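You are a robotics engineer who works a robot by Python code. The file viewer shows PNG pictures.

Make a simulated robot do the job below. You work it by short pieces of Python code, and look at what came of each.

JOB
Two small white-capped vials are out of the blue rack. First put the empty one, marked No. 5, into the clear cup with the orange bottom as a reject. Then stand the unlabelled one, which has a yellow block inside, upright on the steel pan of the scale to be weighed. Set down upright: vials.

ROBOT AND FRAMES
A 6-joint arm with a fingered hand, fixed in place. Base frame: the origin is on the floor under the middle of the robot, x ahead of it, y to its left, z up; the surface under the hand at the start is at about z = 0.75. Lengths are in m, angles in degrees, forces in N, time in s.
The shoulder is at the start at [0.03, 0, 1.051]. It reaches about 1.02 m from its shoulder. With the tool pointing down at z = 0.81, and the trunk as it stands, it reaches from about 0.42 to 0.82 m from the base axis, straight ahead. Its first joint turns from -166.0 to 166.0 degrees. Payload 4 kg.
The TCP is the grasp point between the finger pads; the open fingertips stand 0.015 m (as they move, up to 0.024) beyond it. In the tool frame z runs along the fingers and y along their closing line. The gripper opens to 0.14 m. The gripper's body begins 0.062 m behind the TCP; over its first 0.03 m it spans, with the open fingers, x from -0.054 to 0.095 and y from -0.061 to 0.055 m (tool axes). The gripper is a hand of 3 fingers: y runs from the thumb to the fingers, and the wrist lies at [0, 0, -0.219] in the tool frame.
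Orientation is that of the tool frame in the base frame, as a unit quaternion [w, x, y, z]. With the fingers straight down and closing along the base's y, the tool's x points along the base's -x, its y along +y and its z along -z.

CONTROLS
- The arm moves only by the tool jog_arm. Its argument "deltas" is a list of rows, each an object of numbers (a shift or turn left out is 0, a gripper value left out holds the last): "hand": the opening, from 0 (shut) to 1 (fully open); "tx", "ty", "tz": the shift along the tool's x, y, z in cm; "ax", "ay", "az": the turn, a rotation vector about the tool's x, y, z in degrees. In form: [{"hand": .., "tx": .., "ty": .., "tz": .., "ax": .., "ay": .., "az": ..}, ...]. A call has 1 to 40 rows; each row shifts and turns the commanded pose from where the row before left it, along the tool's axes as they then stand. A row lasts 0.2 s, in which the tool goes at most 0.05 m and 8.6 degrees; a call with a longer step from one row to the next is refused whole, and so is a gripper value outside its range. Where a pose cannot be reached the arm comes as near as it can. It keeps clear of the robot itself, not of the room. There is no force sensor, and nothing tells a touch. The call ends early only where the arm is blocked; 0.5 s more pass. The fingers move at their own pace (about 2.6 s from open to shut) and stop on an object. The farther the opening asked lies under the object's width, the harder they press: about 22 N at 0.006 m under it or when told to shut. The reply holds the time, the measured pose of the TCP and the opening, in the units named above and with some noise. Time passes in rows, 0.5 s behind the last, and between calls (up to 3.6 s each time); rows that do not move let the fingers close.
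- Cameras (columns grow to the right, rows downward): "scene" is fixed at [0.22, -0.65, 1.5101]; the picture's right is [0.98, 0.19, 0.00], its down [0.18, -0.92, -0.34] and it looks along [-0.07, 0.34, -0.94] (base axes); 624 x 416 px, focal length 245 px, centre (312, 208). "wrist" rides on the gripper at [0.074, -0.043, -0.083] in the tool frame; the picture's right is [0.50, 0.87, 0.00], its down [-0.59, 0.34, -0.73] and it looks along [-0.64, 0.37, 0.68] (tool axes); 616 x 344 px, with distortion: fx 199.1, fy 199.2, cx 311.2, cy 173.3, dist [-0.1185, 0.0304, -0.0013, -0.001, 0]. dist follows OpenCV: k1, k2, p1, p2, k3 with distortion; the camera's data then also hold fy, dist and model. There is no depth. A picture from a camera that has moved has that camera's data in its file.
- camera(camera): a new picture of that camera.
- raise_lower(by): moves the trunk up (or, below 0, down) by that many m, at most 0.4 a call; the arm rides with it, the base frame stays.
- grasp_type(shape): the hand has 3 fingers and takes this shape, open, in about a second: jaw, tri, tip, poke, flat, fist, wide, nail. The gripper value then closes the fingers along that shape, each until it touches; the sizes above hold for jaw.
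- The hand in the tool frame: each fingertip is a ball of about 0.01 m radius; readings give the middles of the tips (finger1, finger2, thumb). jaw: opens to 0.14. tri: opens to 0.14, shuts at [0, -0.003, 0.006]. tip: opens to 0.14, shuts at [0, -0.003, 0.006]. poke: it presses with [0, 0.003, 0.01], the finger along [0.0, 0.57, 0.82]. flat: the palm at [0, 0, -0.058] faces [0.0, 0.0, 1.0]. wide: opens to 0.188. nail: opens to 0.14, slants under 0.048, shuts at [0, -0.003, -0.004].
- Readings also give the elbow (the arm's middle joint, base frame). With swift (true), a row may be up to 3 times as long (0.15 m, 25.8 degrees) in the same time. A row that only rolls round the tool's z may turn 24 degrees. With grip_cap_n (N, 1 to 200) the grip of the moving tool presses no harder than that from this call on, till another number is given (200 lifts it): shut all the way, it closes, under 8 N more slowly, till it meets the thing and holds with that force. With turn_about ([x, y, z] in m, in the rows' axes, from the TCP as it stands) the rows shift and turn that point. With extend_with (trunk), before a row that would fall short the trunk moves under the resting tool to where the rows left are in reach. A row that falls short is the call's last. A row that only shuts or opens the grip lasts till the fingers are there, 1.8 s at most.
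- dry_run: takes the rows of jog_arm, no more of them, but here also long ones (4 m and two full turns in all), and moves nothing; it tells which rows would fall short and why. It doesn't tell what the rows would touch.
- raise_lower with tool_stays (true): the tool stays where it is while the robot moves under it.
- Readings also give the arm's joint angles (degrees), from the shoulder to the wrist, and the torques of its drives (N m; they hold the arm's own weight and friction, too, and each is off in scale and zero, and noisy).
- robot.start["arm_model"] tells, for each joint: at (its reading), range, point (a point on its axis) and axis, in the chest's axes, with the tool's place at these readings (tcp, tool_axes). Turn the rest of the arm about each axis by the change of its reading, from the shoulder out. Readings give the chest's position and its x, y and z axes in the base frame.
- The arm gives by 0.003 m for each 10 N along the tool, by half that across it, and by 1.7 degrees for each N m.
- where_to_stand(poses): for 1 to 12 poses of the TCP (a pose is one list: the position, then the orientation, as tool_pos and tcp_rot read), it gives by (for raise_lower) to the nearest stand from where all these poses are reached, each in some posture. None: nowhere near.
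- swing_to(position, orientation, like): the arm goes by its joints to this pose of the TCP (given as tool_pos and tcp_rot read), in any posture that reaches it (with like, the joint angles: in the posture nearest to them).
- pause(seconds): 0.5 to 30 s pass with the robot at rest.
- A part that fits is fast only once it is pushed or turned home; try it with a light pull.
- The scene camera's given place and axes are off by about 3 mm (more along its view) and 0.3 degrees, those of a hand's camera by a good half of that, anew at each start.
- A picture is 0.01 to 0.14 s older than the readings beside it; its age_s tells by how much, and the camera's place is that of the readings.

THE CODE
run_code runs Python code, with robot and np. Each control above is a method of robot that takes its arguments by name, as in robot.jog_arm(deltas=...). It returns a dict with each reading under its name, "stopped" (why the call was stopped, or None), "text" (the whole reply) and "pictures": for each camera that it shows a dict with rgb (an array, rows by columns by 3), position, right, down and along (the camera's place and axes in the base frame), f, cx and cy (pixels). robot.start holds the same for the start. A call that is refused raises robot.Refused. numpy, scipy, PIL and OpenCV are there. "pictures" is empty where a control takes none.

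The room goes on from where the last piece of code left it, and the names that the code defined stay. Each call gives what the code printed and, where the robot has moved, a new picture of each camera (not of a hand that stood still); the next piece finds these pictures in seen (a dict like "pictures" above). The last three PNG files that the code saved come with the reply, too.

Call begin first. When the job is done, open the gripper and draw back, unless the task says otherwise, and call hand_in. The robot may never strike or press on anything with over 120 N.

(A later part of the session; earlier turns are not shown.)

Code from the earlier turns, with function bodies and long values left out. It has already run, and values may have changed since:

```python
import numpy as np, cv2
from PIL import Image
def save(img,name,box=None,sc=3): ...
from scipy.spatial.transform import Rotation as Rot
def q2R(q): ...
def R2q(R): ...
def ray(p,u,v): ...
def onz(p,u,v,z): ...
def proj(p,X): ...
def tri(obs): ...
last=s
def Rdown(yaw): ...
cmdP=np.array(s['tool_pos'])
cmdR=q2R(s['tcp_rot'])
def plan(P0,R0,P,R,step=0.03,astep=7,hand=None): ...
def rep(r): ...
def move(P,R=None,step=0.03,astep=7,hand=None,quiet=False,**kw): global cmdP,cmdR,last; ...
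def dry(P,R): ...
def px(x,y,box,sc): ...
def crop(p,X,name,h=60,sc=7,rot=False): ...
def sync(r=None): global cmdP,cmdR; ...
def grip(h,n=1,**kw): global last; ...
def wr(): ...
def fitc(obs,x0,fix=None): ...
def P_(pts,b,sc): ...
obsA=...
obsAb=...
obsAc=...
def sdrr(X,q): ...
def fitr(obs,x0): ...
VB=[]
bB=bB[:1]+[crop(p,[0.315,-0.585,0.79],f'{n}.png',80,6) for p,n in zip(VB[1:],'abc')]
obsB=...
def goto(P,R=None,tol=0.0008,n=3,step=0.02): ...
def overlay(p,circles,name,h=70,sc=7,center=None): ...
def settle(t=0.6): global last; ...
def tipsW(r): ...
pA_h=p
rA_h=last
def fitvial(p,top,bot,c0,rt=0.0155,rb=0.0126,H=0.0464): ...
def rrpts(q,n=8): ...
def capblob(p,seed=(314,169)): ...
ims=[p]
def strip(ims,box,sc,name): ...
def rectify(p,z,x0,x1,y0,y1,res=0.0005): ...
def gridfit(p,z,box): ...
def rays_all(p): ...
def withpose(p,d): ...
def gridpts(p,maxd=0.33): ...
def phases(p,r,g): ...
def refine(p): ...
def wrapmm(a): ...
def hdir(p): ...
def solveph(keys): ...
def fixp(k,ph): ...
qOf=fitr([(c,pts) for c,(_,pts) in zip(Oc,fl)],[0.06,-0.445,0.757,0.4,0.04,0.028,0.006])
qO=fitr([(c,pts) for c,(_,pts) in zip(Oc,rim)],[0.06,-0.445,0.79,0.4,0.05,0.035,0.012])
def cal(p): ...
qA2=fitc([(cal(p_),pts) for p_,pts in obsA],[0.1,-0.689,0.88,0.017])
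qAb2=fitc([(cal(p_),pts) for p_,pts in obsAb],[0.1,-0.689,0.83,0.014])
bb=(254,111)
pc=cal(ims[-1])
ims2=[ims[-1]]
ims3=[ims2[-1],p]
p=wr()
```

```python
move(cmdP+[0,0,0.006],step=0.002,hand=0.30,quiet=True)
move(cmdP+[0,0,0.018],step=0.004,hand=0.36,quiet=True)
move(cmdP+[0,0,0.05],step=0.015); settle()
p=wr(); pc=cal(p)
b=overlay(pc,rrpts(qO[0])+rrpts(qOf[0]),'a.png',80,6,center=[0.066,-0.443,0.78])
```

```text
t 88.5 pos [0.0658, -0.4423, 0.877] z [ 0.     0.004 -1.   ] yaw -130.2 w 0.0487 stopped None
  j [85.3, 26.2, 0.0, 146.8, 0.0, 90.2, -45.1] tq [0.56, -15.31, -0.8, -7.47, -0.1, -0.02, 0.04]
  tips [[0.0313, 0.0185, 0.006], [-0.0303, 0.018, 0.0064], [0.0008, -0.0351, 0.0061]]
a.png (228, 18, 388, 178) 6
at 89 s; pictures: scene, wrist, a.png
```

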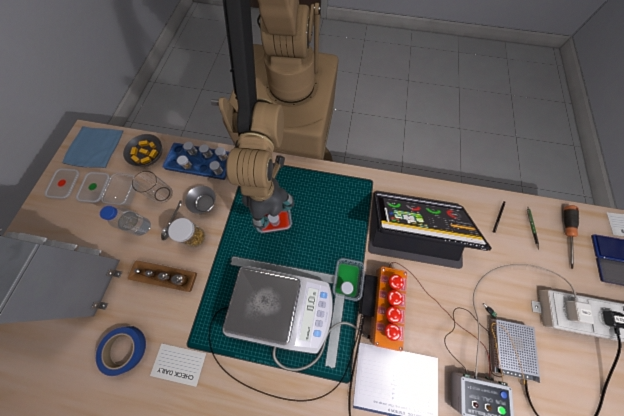

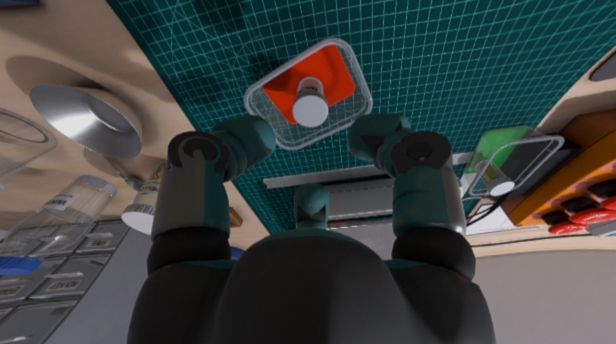

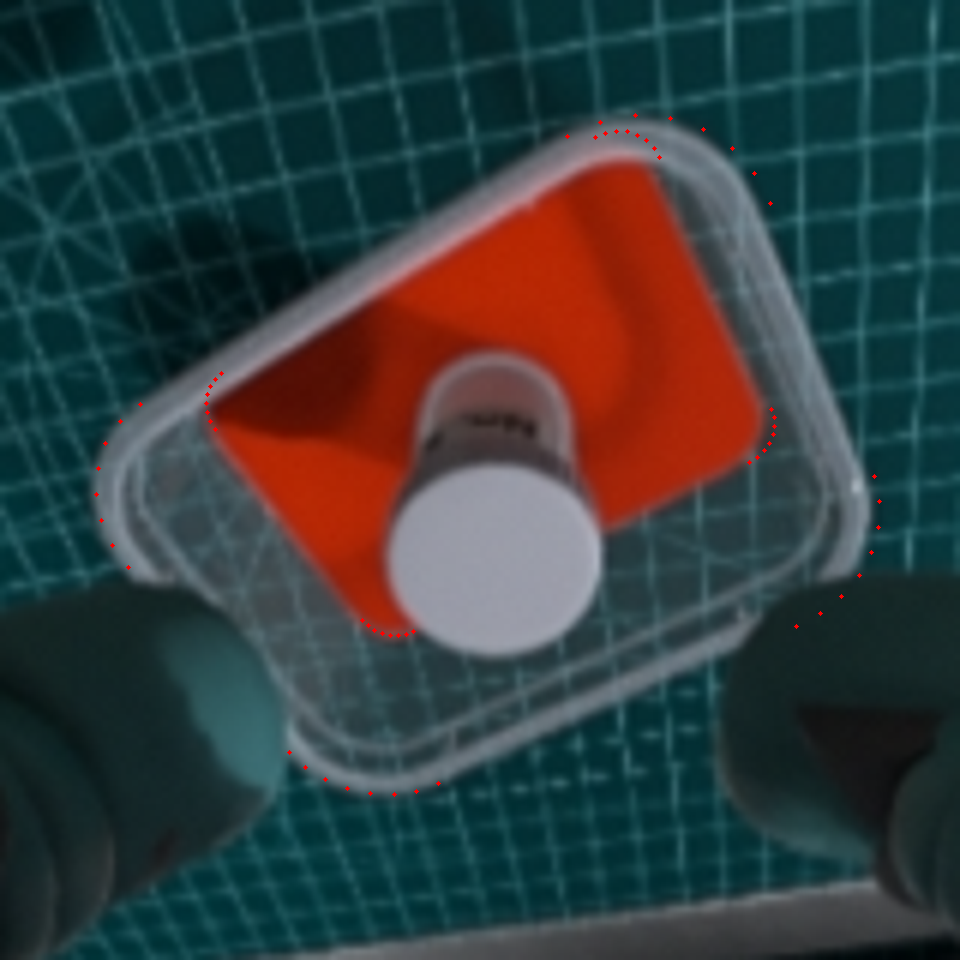

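```python
def totool(pic,r):
    R=q2R(r['tcp_rot']);T=np.array(r['tool_pos']);q=dict(pic)
    for k in('right','down','along'): q[k]=R.T@np.array(pic[k])
    q['position']=R.T@(np.array(pic['position'])-T);return q
pt=totool(pc,last)
n=np.array([0.5,-0.866,0]);e=np.array([0.866,0.5,0])
for name,(u,v) in {'w26':(400,157),'w36':(406,154),'w49':(417,152),'w59':(429,150),'w140':(451,149)}.items():
    o,d=ray(pt,u,v)
    print(name,[(round(X@e,4),round(X[2],4)) for X in [o+d*(off-o@n)/(d@n) for off in(0.009,0.012)]])
C=[cal(q) for q in VB]
print('TARE',tri([(C[0],*px(92,370,bB[0],7)),(C[3],*px(565,880,bB[3],6))]))
print('corner',tri([(C[0],*px(285,285,bB[0],7)),(C[1],*px(200,215,bB[1],6)),(C[3],*px(420,775,bB[3],6))]))
print('panel corner',tri([(C[0],*px(222,328,bB[0],7)),(C[1],*px(112,270,bB[1],6))]))
im,xs,ys=rectify(C[0],0.805,0.18,0.45,-0.74,-0.50,0.0003)
for a in(90,-30,-150):
    for rr,rad in((0.03,0.01),(0.06,0.013)):
        c=np.array([0.3148,-0.6046])+rr*np.array([np.cos(np.radians(a)),np.sin(np.radians(a))])
        cv2.circle(im,(int((c[0]-0.18)/0.0003),int((-0.5-c[1])/0.0003)),int(rad/0.0003),(255,0,0),1)
Image.fromarray(im).save('a.png')
```

```text
w26 [(np.float64(0.0515), np.float64(-0.0231)), (np.float64(0.0513), np.float64(-0.0259))]
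w36 [(np.float64(0.0542), np.float64(-0.0227)), (np.float64(0.0538), np.float64(-0.0254))]
w49 [(np.float64(0.0584), np.float64(-0.0238)), (np.float64(0.0579), np.float64(-0.0265))]
w59 [(np.float64(0.0628), np.float64(-0.025)), (np.float64(0.062), np.float64(-0.0276))]
w140 [(np.float64(0.0698), np.float64(-0.0283)), (np.float64(0.0688), np.float64(-0.0308))]
TARE (array([ 0.2545, -0.6355,  0.7941]), [array([ 0., -0.]), array([0., 0.])])
corner (array([ 0.2606, -0.5993,  0.7899]), [array([ 0.3, -0.4]), array([-0.8,  0.9]), array([-0.3, -0.2])])
panel corner (array([ 0.2584, -0.6094,  0.8012]), [array([ 0.1, -0.1]), array([-0.2,  0.2])])
at 89 s; pictures: a.png
```

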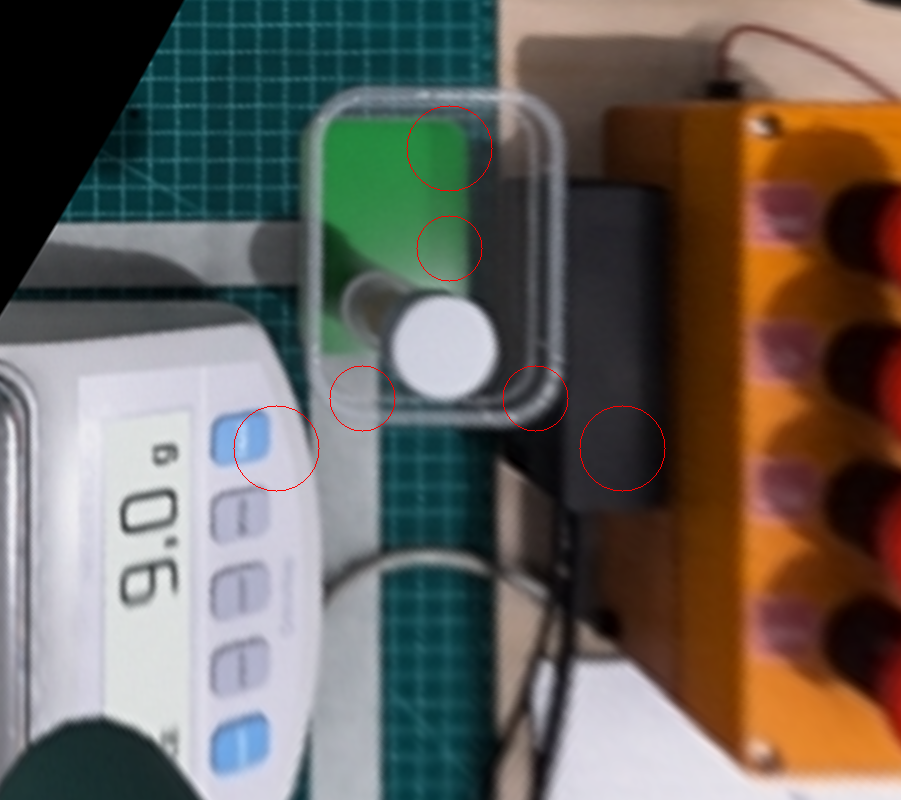

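```python
RB=Rdown(-61)
sync()
move([0.10,-0.46,0.91],Rdown(-110),quiet=True)
move([0.28,-0.59,0.91],RB,quiet=True)
settle(); sync()
move([0.3150,-0.6043,0.86],RB,step=0.015); settle(); sync()
move([0.3150,-0.6043,0.825],cmdR,step=0.008); settle(); rep(last)
p=wr(); pc=cal(p)
qB2=np.array([0.3148,-0.6046,0.8015,0.016]); qG2=np.array([0.3178,-0.579,0.791,1.57,0.0541,0.0412,0.02])
b=overlay(pc,[qB2]+rrpts(qG2),'a.png',90,5)
```

```text
t 94.2 pos [0.315, -0.6063, 0.8588] z [-0.001  0.003 -1.   ] yaw -61.2 w 0.0487 stopped None
  j [64.8, 53.6, 0.0, 124.2, 0.0, 90.2, -93.7] tq [0.28, -26.53, -0.88, -10.6, -0.17, -0.03, 0.06]
  tips [[0.0313, 0.0185, 0.006], [-0.0303, 0.018, 0.0064], [0.0008, -0.0351, 0.0061]]
t 96.2 pos [0.3158, -0.6036, 0.8259] z [-0.001  0.003 -1.   ] yaw -61.2 w 0.0487 stopped None
  j [64.7, 56.5, 0.0, 127.8, 0.0, 90.2, -93.6] tq [0.43, -26.01, -0.75, -10.22, -0.17, 0.06, 0.04]
  tips [[0.0313, 0.0185, 0.006], [-0.0303, 0.018, 0.0064], [0.0008, -0.0351, 0.0061]]
t 96.8 pos [0.3158, -0.6037, 0.8257] z [-0.001  0.003 -1.   ] yaw -61.2 w 0.0487 stopped None
  j [64.7, 56.5, 0.0, 127.8, 0.0, 90.2, -93.6] tq [0.54, -26.46, -0.69, -10.34, -0.12, 0.04, 0.02]
  tips [[0.0313, 0.0185, 0.006], [-0.0303, 0.018, 0.0064], [0.0008, -0.0351, 0.0061]]
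a.png (219, 52, 399, 232) 5
at 97 s; pictures: scene, wrist, a.png
```

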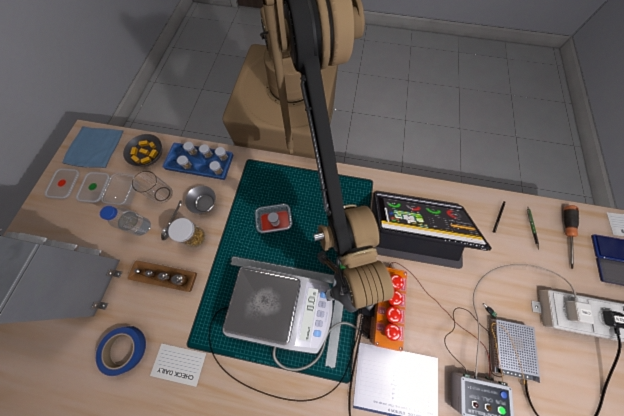

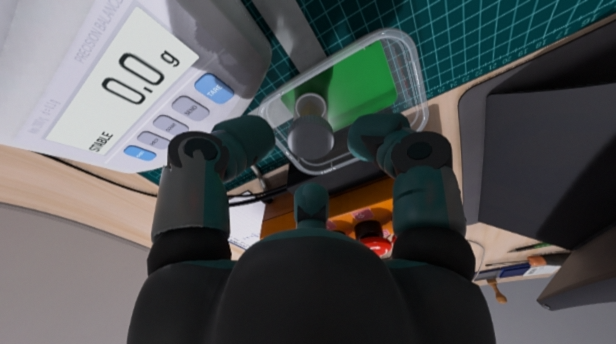

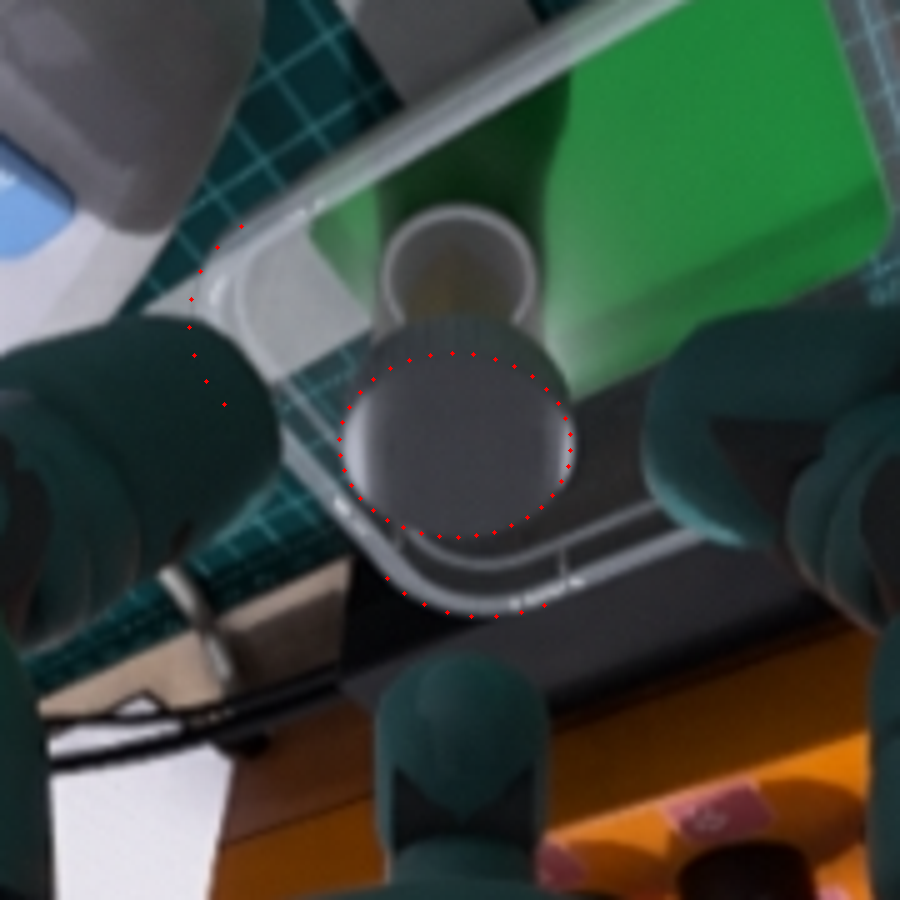

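```python
grip(0.27,2)
sync()
move([0.3152,-0.6041,0.811],cmdR,step=0.004); settle(); rep(last)
p=wr(); pc=cal(p); print(tipsW(last))
b=overlay(pc,[qB2]+rrpts(qG2),'a.png',90,5)
```

```text
t 97.7 pos [0.3158, -0.6037, 0.8258] z [-0.001  0.003 -1.   ] yaw -61.2 w 0.0373 stopped None
  j [64.7, 56.5, 0.0, 127.8, 0.0, 90.2, -93.6] tq [0.55, -26.43, -0.8, -10.4, -0.13, 0.03, 0.02]
  tips [[0.0267, 0.015, 0.0059], [-0.0269, 0.015, 0.0051], [0.0006, -0.0287, 0.0057]]
t 98.8 pos [0.3144, -0.6055, 0.8105] z [-0.001  0.003 -1.   ] yaw -61.2 w 0.037 stopped None
  j [64.8, 58.1, 0.0, 129.3, 0.0, 90.2, -93.6] tq [0.5, -26.34, -0.83, -10.46, -0.12, 0.04, 0.02]
  tips [[0.0267, 0.015, 0.0059], [-0.0262, 0.015, 0.0061], [0.0006, -0.0287, 0.0057]]
t 99.4 pos [0.3145, -0.6055, 0.8106] z [-0.001  0.003 -1.   ] yaw -61.2 w 0.037 stopped None
  j [64.8, 58.1, 0.0, 129.2, 0.0, 90.2, -93.6] tq [0.61, -26.7, -0.83, -10.14, -0.12, 0.02, 0.02]
  tips [[0.0267, 0.015, 0.0059], [-0.0262, 0.015, 0.0061], [0.0006, -0.0287, 0.0057]]
[[ 0.3148 -0.5749  0.8048]
 [ 0.3403 -0.6212  0.8044]
 [ 0.2891 -0.6188  0.8049]]
a.png (221, 68, 401, 248) 5
at 99 s; pictures: scene, wrist, a.png
```

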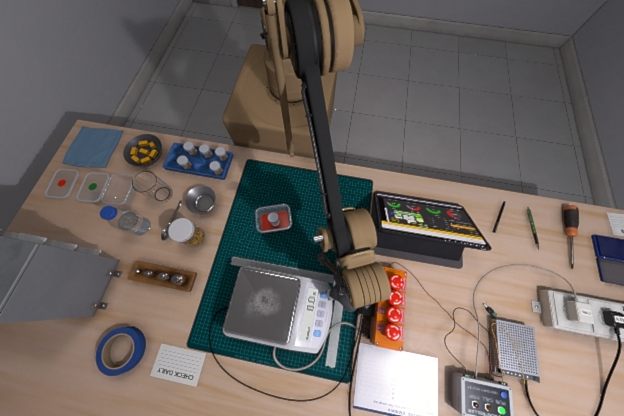

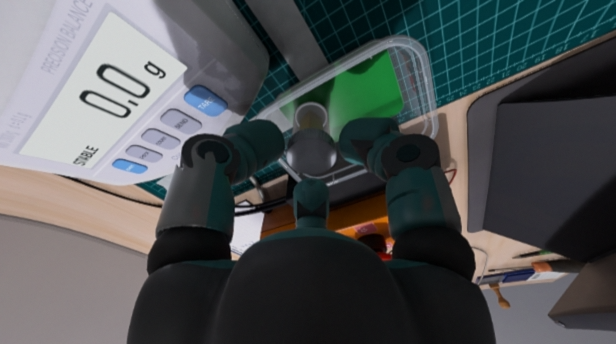

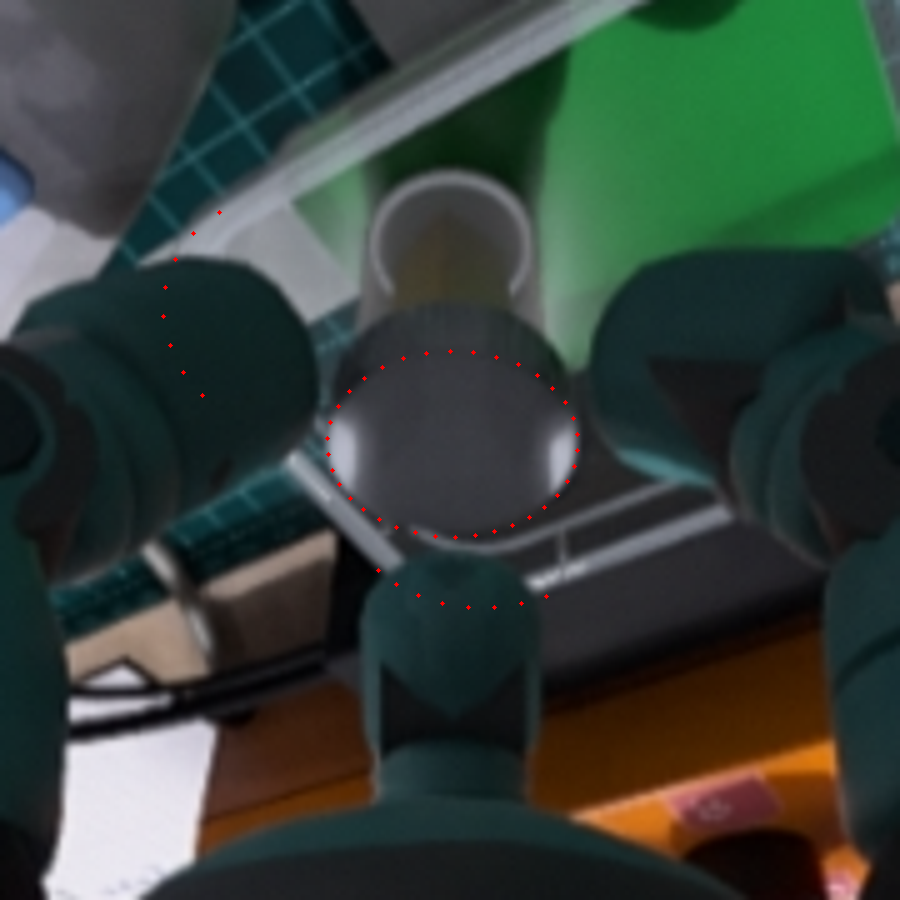

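```python
grip(0.24,2)
sync(); imsB=[p]
move([0.3152,-0.6042,0.807],cmdR,step=0.002,quiet=True); settle(); rep(last); imsB.append(wr())
move(cmdP+[0,0,0.8038-last['tool_pos'][2]],cmdR,step=0.0015,quiet=True); settle(); rep(last)
p=wr(); imsB.append(p); pc=cal(p); print(tipsW(last))
b=overlay(pc,[qB2]+rrpts(qG2),'a.png',130,4)
strip(imsB,(230,30,450,210),2,'b.png')
```

```text
t 100.3 pos [0.3145, -0.6055, 0.8106] z [-0.001  0.003 -1.   ] yaw -61.2 w 0.0345 stopped None
  j [64.8, 58.1, 0.0, 129.2, 0.0, 90.2, -93.6] tq [0.6, -26.78, -0.78, -10.13, -0.15, 0.03, 0.01]
  tips [[0.0237, 0.0131, 0.0045], [-0.0229, 0.0129, 0.0049], [0.0007, -0.0265, 0.0045]]
t 102.0 pos [0.3162, -0.6034, 0.807] z [-0.001  0.003 -1.   ] yaw -61.2 w 0.0333 stopped None
  j [64.7, 58.3, 0.0, 129.7, 0.0, 90.2, -93.5] tq [0.58, -26.52, -0.87, -10.06, -0.11, 0.03, 0.03]
  tips [[0.0241, 0.0138, 0.0051], [-0.0241, 0.0136, 0.0059], [-0.0006, -0.0267, 0.0061]]
t 103.5 pos [0.3162, -0.6034, 0.8055] z [-0.002  0.004 -1.   ] yaw -61.2 w 0.0332 stopped None
  j [64.6, 58.7, 0.0, 130.0, 0.0, 90.2, -93.5] tq [0.52, -26.39, -0.77, -10.1, -0.15, -0.01, 0.02]
  tips [[0.0241, 0.0138, 0.0051], [-0.0241, 0.0136, 0.0059], [-0.0006, -0.0267, 0.0061]]
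[[ 0.3167 -0.5756  0.8005]
 [ 0.3397 -0.6179  0.7995]
 [ 0.2931 -0.6168  0.7994]]
a.png (175, 33, 435, 293) 4
at 104 s; pictures: scene, wrist, a.png, b.png
```

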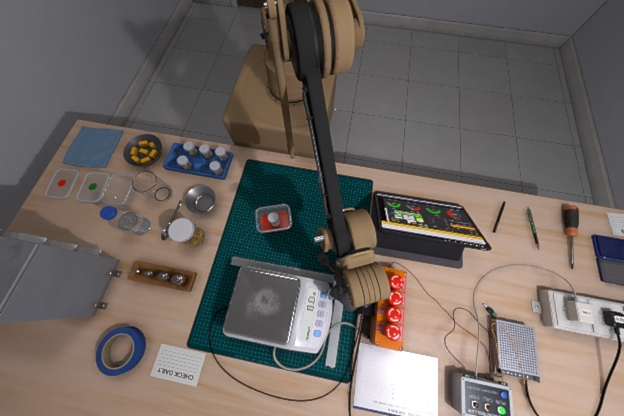

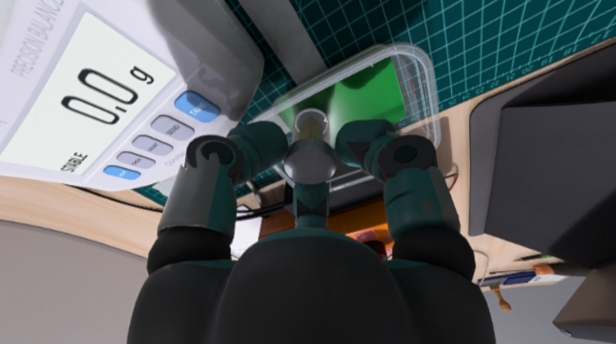

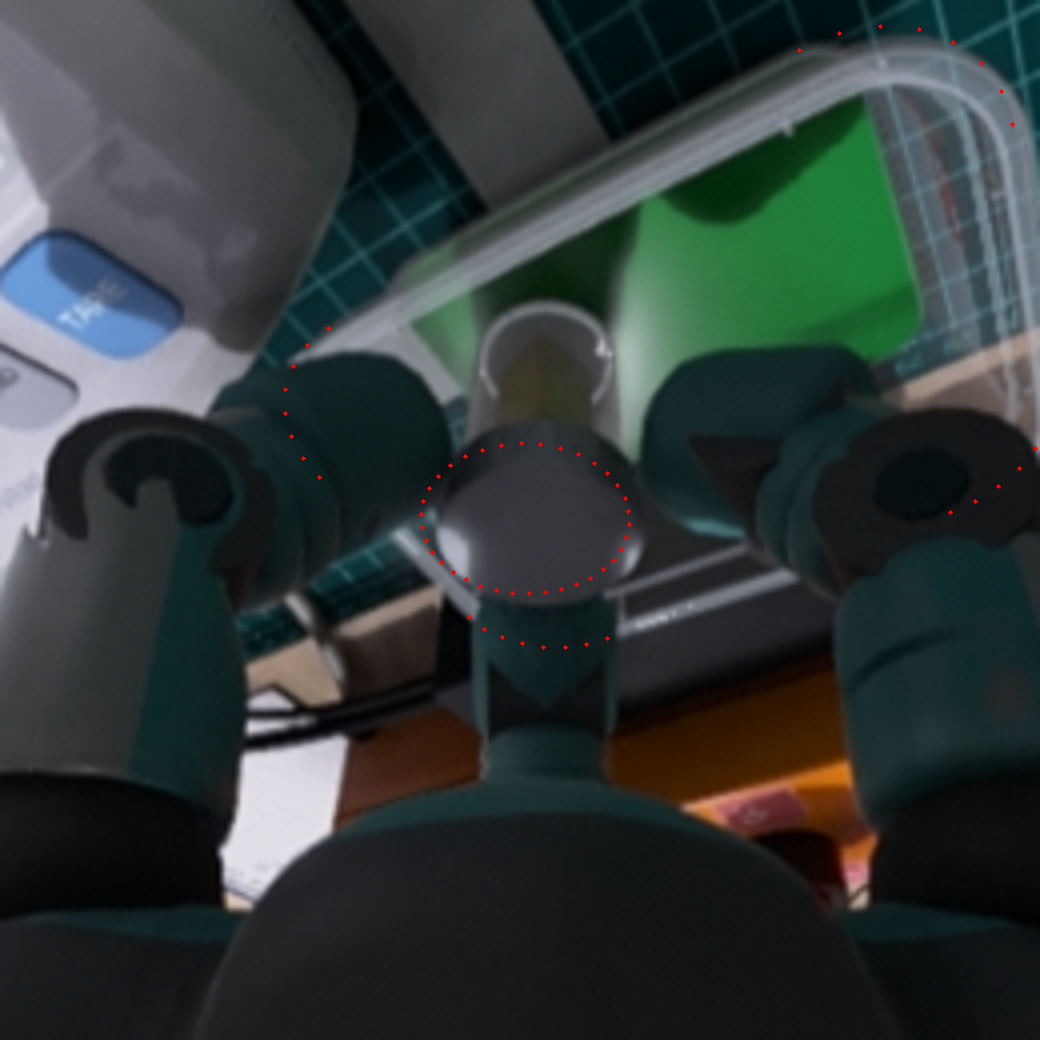

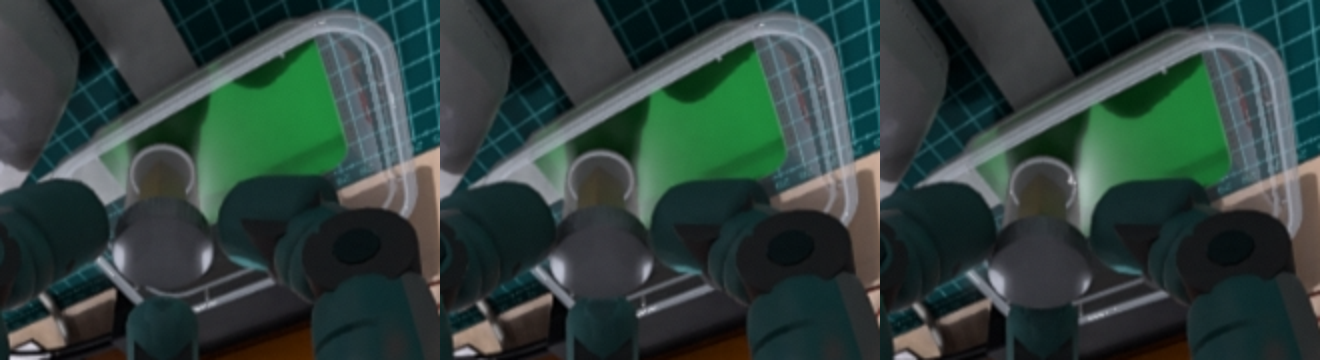

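```python
rows=[]
for z in(0.7545,0.791):
    row=[]
    for q in imsB:
        im,xs,ys=rectify(cal(q),z,0.26,0.375,-0.645,-0.51,0.00025)
        for pt_ in rrpts(qG2 if z>0.77 else np.array([0.3182,-0.579,0.7545,1.571,0.0431,0.030,0.0074]),10):
            cv2.circle(im,(int((pt_[0]-0.26)/0.00025),int((-0.51-pt_[1])/0.00025)),1,(255,0,0),-1)
        row.append(np.clip(255*(im/255.)**0.7,0,255).astype(np.uint8))
    rows.append(np.hstack(row))
Image.fromarray(np.vstack(rows)).save('a.png')
```

```text
at 104 s; pictures: a.png
```

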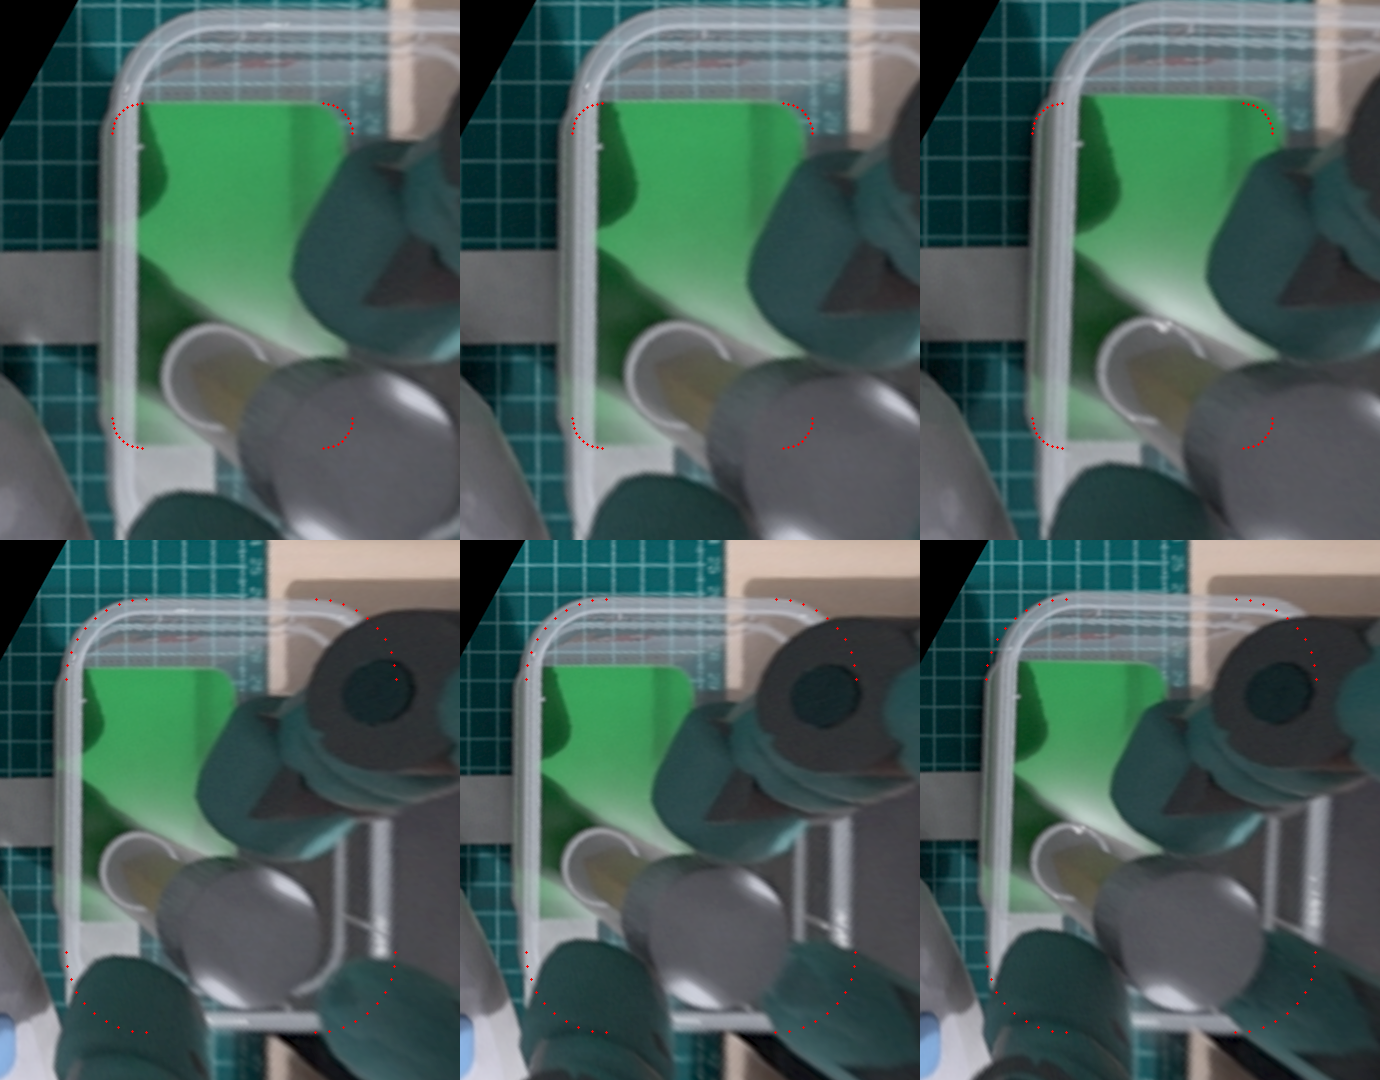

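```python
grip(0.0,4,grip_cap_n=6)
settle(1.0); rep(last)
p=wr(); pB_g=p; rB_g=last
def gam(im,g=0.65): return np.clip(255*(im/255.)**g,0,255).astype(np.uint8)
strip([dict(rgb=gam(q['rgb'])) for q in(imsB[-1],p,pA_h)],(250,80,380,220),4,'a.png')
```

```text
t 104.6 pos [0.3162, -0.6034, 0.8054] z [-0.002  0.004 -1.   ] yaw -61.2 w 0.0255 stopped None
  j [64.6, 58.7, 0.0, 130.0, 0.0, 90.2, -93.5] tq [0.63, -26.59, -0.74, -10.13, -0.13, 0.05, 0.03]
  tips [[0.0211, 0.0119, 0.006], [-0.02, 0.0129, 0.0055], [0.0, -0.0227, 0.0048]]
t 105.6 pos [0.3162, -0.6035, 0.8054] z [-0.002  0.004 -1.   ] yaw -61.2 w 0.0257 stopped None
  j [64.6, 58.7, 0.0, 130.0, 0.0, 90.2, -93.5] tq [0.52, -26.6, -0.84, -10.08, -0.12, 0.04, 0.03]
  tips [[0.0211, 0.0119, 0.006], [-0.02, 0.0129, 0.0055], [0.0, -0.0227, 0.0048]]
at 106 s; pictures: scene, wrist, a.png
```

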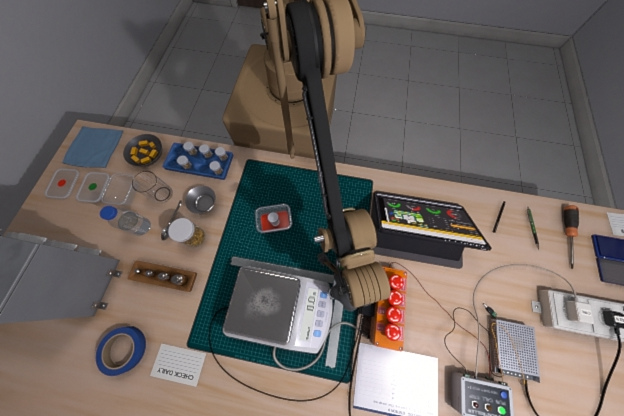

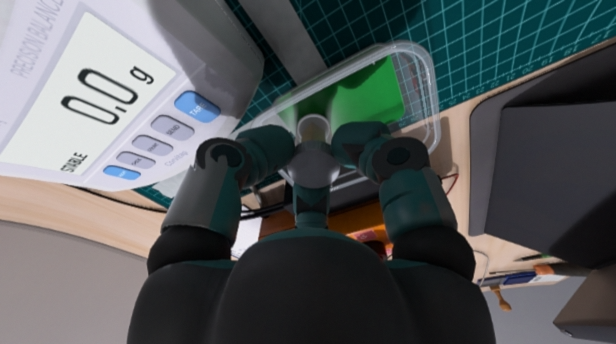

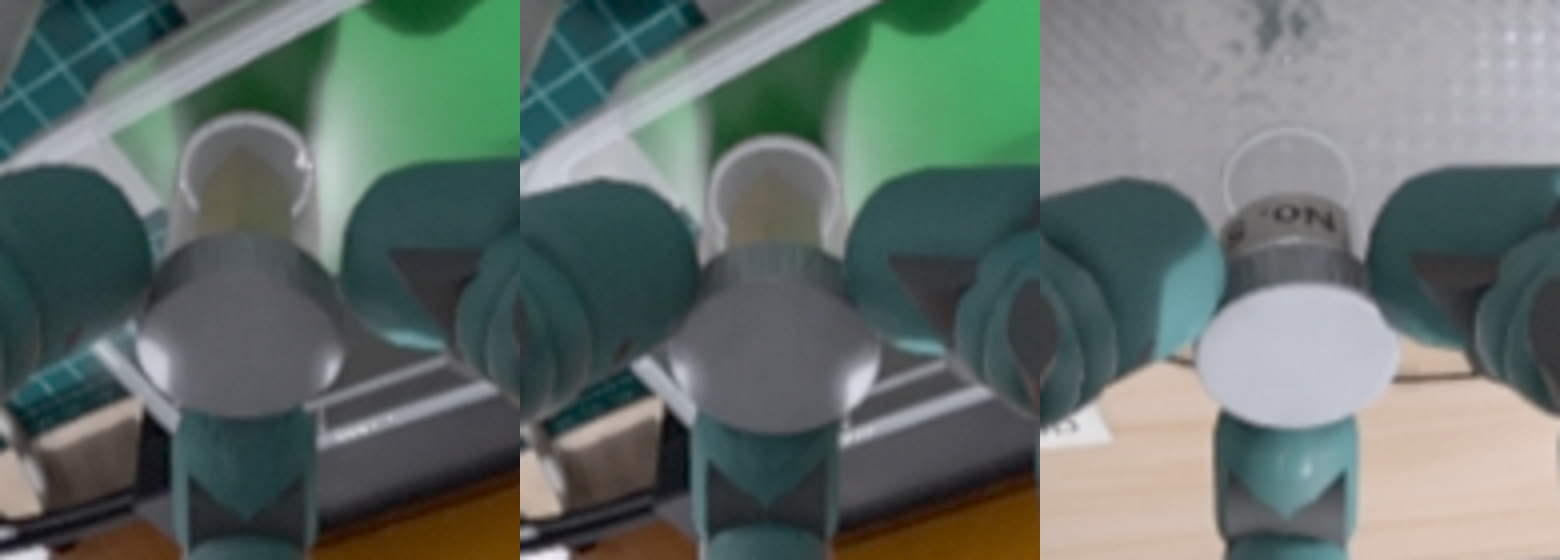

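```python
sync()
move(cmdP+[0,0.001,0.010],step=0.0025,quiet=True); settle(0.5); p1=wr(); rep(last)
move(cmdP+[0,0.002,0.05],step=0.008,quiet=True); settle(0.5); rep(last)
p=wr(); pB_h=p; rB_h=last
strip([dict(rgb=gam(q['rgb'])) for q in(p1,p)],(230,20,450,220),3,'a.png')
save(gam(p['rgb']),'b.png',(259,100,369,210),9)
```

```text
t 107.4 pos [0.3149, -0.6019, 0.8134] z [-0.002  0.004 -1.   ] yaw -61.2 w 0.0257 stopped None
  j [64.7, 57.5, 0.0, 129.3, 0.0, 90.2, -93.5] tq [0.65, -26.43, -0.8, -10.16, -0.13, 0.03, 0.01]
  tips [[0.0211, 0.0119, 0.006], [-0.02, 0.0129, 0.0055], [0.0, -0.0227, 0.0048]]
t 109.8 pos [0.3152, -0.5999, 0.8632] z [-0.002  0.004 -1.   ] yaw -61.2 w 0.0267 stopped None
  j [64.6, 52.4, 0.0, 124.5, 0.0, 90.2, -93.5] tq [0.54, -25.75, -0.83, -10.7, -0.11, 0.07, 0.03]
  tips [[0.0218, 0.0113, 0.0062], [-0.0199, 0.0119, 0.0048], [0.0, -0.0227, 0.0048]]
at 110 s; pictures: scene, wrist, a.png, b.png
```

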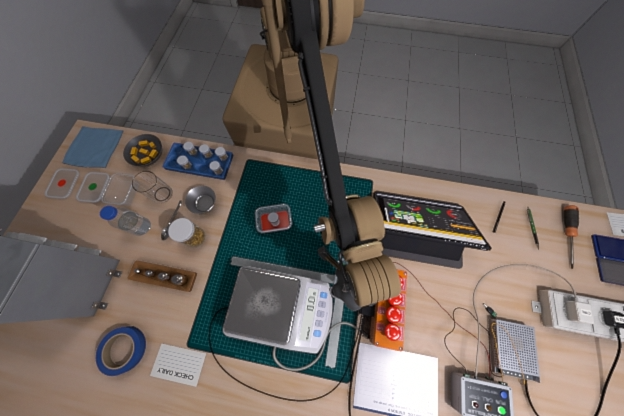

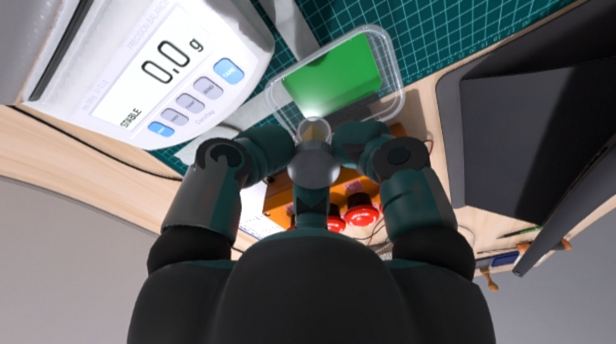

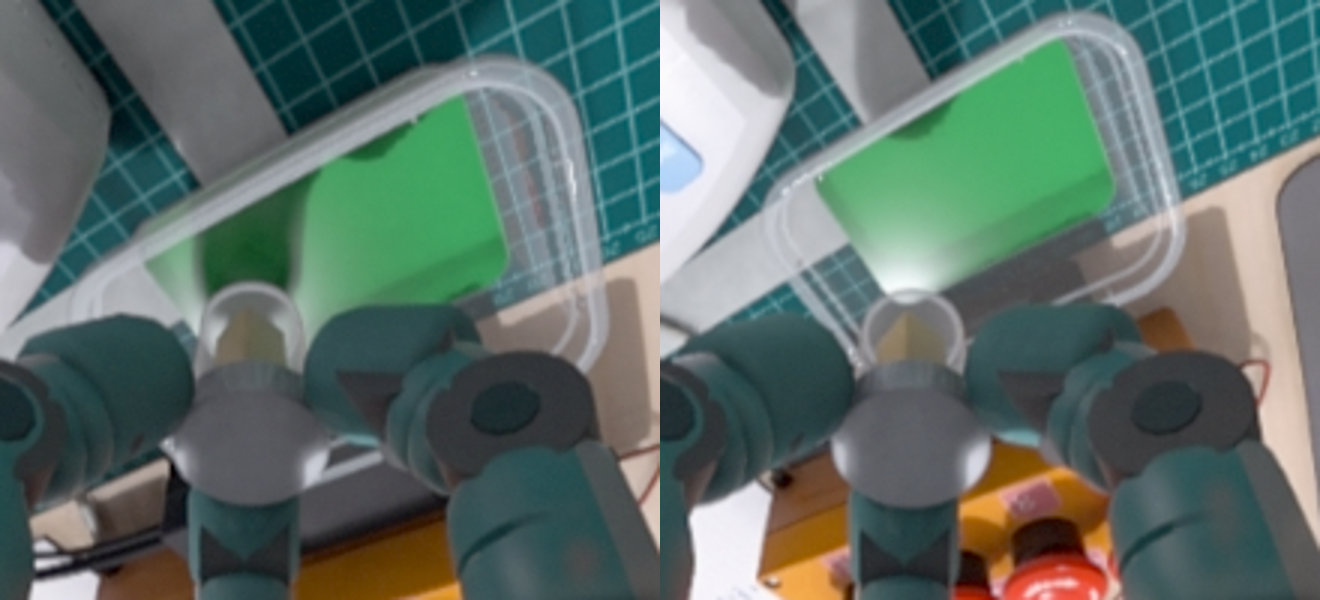

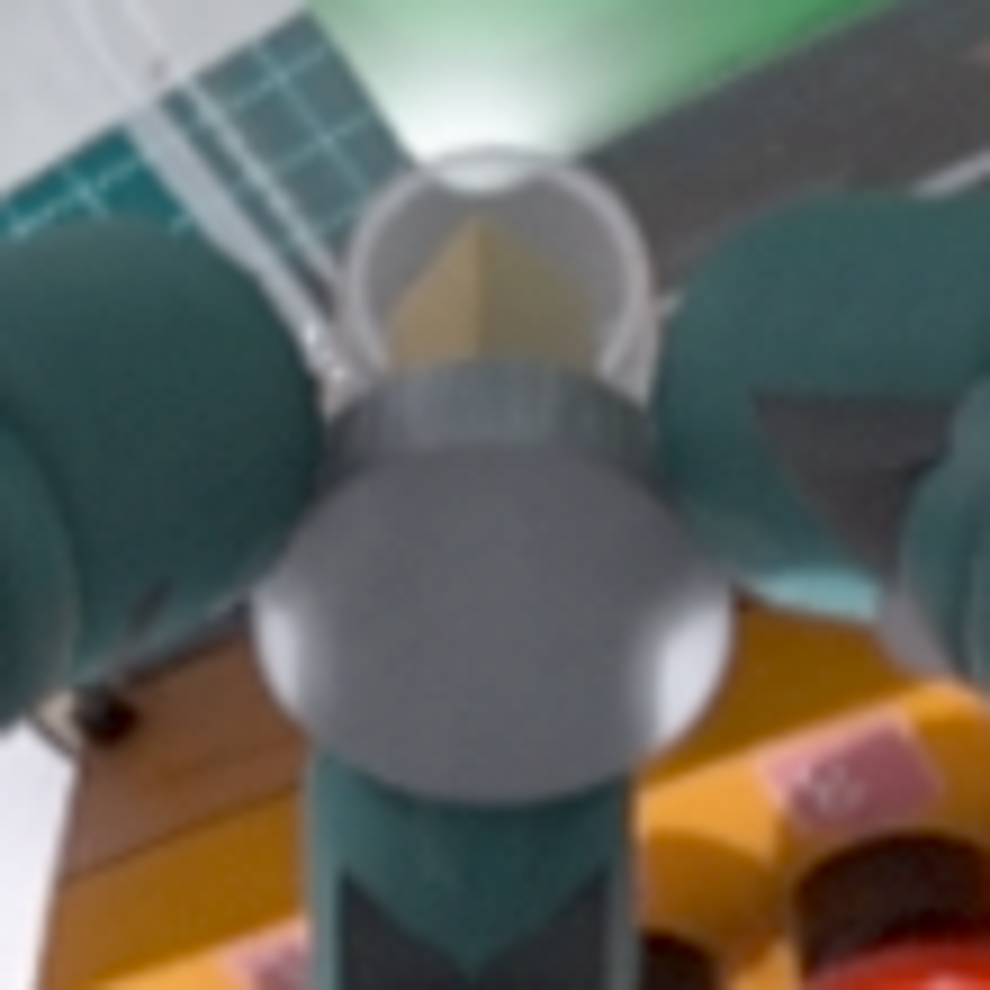

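```python
bb=(259,100)
qv=fitvial(cal(p),P_([(252,620),(490,443),(733,625),(490,805),(320,755),(660,752),(330,490),(650,490)],bb,9),P_([(343,280),(495,143),(650,280),(385,185),(605,185)],bb,9),np.array(last['tool_pos']),rt=0.016,rb=0.013,H=0.0474)
sync()
move([0.315,-0.60,0.925],RB,step=0.012,quiet=True)
move([0.101,-0.687,0.925],Rdown(-90),step=0.015,astep=4); settle(); sync()
move([0.101,-0.687,0.897],cmdR,step=0.007); settle(); rep(last)
p=wr()
save(gam(p['rgb'],0.9),'b.png',(259,100,369,210),9)
```

```text
top-TCP [-0.0002  0.0018  0.0017] tilt deg [-4.9305  1.8401] bottom-TCP [ 0.0039  0.0003 -0.0455] res [-0.1  0.   0.1 -0.2  0.2 -0.2 -0.1 -0.   0.3 -0.1  0.4  0.  -0. ]
t 115.0 pos [0.1019, -0.6864, 0.927] z [ 0.004 -0.001 -1.   ] yaw -90.2 w 0.0264 stopped None
  j [84.1, 50.9, 0.0, 113.6, 0.3, 89.9, -84.0] tq [0.12, -26.87, -0.76, -11.41, -0.2, -0.03, 0.02]
  tips [[0.0225, 0.0115, 0.0049], [-0.0204, 0.0122, 0.0046], [0.0, -0.0227, 0.0048]]
t 117.1 pos [0.0991, -0.6878, 0.8952] z [ 0.004 -0.001 -1.   ] yaw -90.2 w 0.0265 stopped None
  j [84.3, 53.4, 0.0, 117.2, 0.3, 89.9, -84.3] tq [0.46, -26.91, -0.79, -11.61, -0.16, 0.03, 0.03]
  tips [[0.0214, 0.0124, 0.0047], [-0.0204, 0.0122, 0.0046], [0.0, -0.0227, 0.0048]]
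t 117.7 pos [0.0991, -0.6877, 0.8954] z [ 0.004 -0.001 -1.   ] yaw -90.2 w 0.0265 stopped None
  j [84.3, 53.4, 0.0, 117.2, 0.3, 89.9, -84.3] tq [0.61, -26.75, -0.75, -11.32, -0.1, 0.03, 0.05]
  tips [[0.0214, 0.0124, 0.0047], [-0.0204, 0.0122, 0.0046], [0.0, -0.0227, 0.0048]]
at 118 s; pictures: scene, wrist, b.png
```

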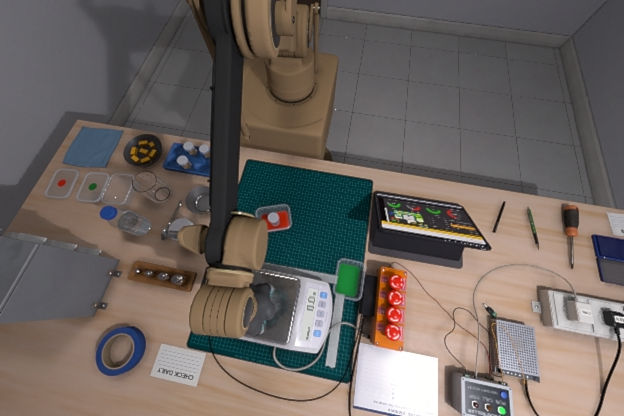

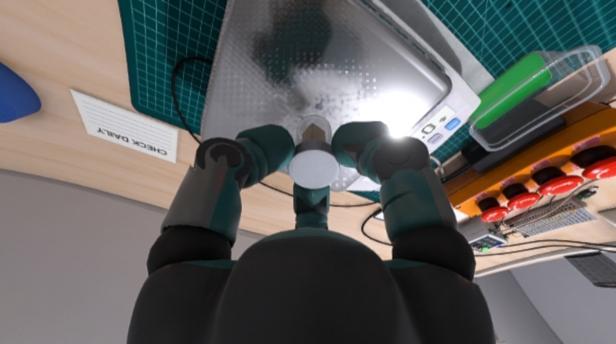

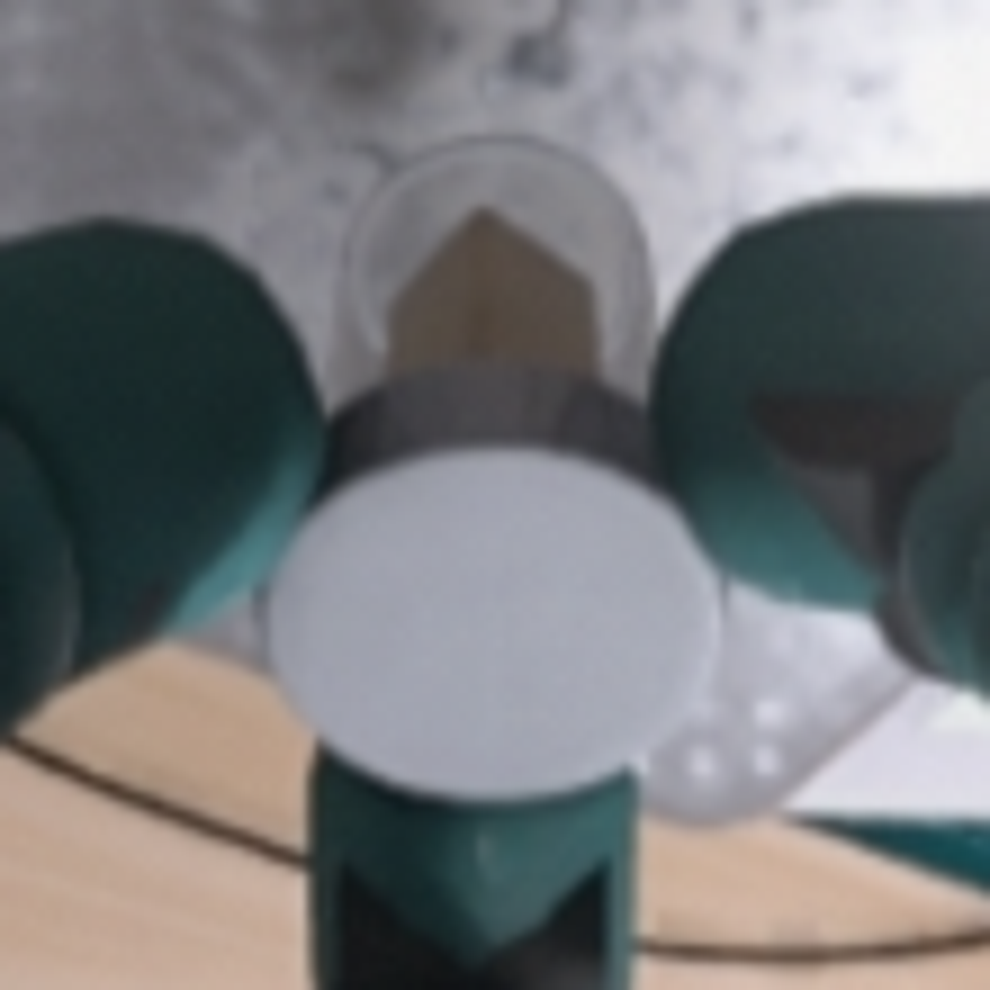

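```python
qv=fitvial(cal(p),P_([(259,622),(490,445),(726,622),(490,803),(322,750),(657,752),(330,495),(650,492)],bb,9),P_([(343,275),(495,133),(650,275),(385,178),(605,178)],bb,9),np.array(last['tool_pos']),rt=0.016,rb=0.013,H=0.0474)
a=np.array([qv[3],qv[4],1]);a/=np.linalg.norm(a)
rv=np.cross(a,[0,0,1])*0.8
sync()
Rn=Rot.from_rotvec(rv).as_matrix()@cmdR
move([0.101,-0.687,0.895],Rn,astep=1.5,quiet=True); settle(); rep(last)
move(cmdP+[0,0,0.8835-last['tool_pos'][2]],step=0.003,quiet=True); settle(); rep(last)
def disp():
    q=robot.camera(camera='scene')['pictures']['scene']['rgb']
    return np.array(Image.fromarray(q).crop((296,282,326,334)).resize((240,416),Image.BICUBIC).rotate(-100,expand=True))
def pair(p): 
    d=disp();w=np.array(Image.fromarray(p['rgb']).crop((257,100,371,200)).resize((d.shape[1],400),Image.BICUBIC));return np.vstack([d,w])
p=wr();L=[pair(p)];print(capblob(p))
Image.fromarray(np.hstack(L)).save('a.png')
```

```text
top-TCP [0.0017 0.002  0.0011] tilt deg [-3.1075  3.2556] bottom-TCP [ 0.0043 -0.0007 -0.0461] res [-0.4  0.2 -0.3  0.1  0.1 -0.1 -0.1  0.   0.3  0.2  0.4 -0.  -0.1]
t 119.4 pos [0.1017, -0.688, 0.895] z [-0.047  0.044 -0.998] yaw -90.0 w 0.0263 stopped None
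  j [83.4, 55.1, 0.0, 115.5, -2.2, 92.8, -83.4] tq [0.65, -27.25, -0.91, -11.34, -0.16, 0.1, 0.02]
  tips [[0.0214, 0.0124, 0.0047], [-0.0204, 0.0122, 0.0046], [0.0, -0.0227, 0.0048]]
t 121.3 pos [0.1019, -0.6877, 0.8821] z [-0.047  0.044 -0.998] yaw -90.0 w 0.0264 stopped None
  j [83.4, 56.2, 0.0, 116.8, -2.2, 92.8, -83.4] tq [0.61, -27.32, -0.73, -11.39, -0.19, 0.08, 0.03]
  tips [[0.0222, 0.0127, 0.0052], [-0.0204, 0.0122, 0.0046], [0.0, -0.0227, 0.0048]]
(np.float64(320.62), np.float64(175.42), 1430)
at 121 s; pictures: scene, wrist, a.png
```

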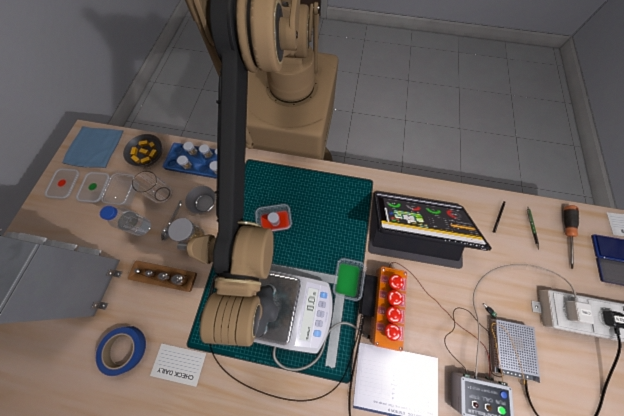

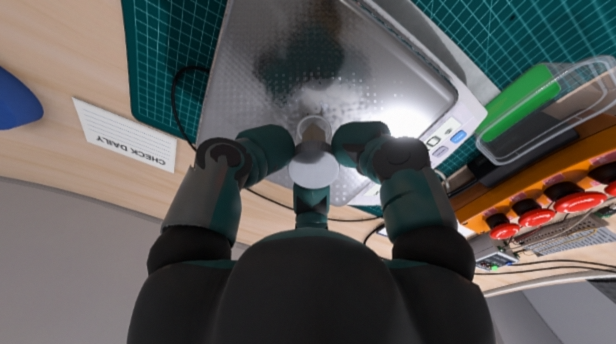

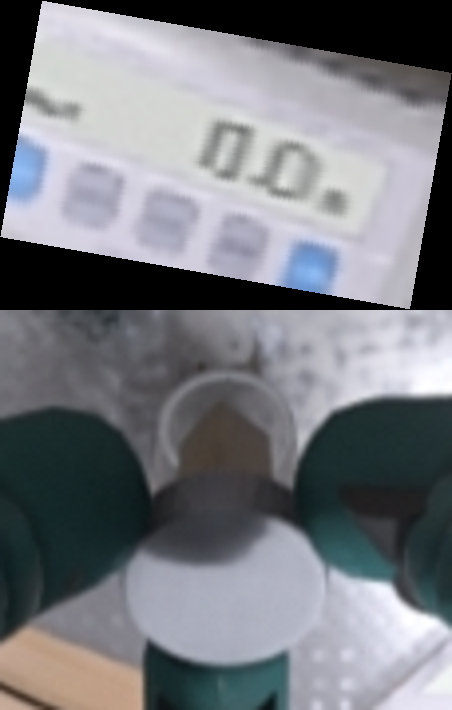

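```python
def dispraw():
    q=robot.camera(camera='scene')['pictures']['scene']['rgb'].astype(float).mean(2)[288:322,305:317]
    return (q-q.mean())/q.std()
d0=dispraw();L=[]
for i in range(3):
    move(cmdP+[0,0,-0.001],quiet=True); settle(0.8); d=dispraw(); df=np.abs(d-d0).mean()
    print(last['tool_pos'],round(df,3)); L.append(pair(wr()))
    if df>0.25: break
Image.fromarray(np.hstack(L)).save('a.png')
```

```text
[0.1034, -0.6887, 0.881] 0.033
[0.1028, -0.6876, 0.8795] 0.032
[0.1028, -0.6876, 0.8795] 0.033
at 126 s; pictures: scene, wrist, a.png
```

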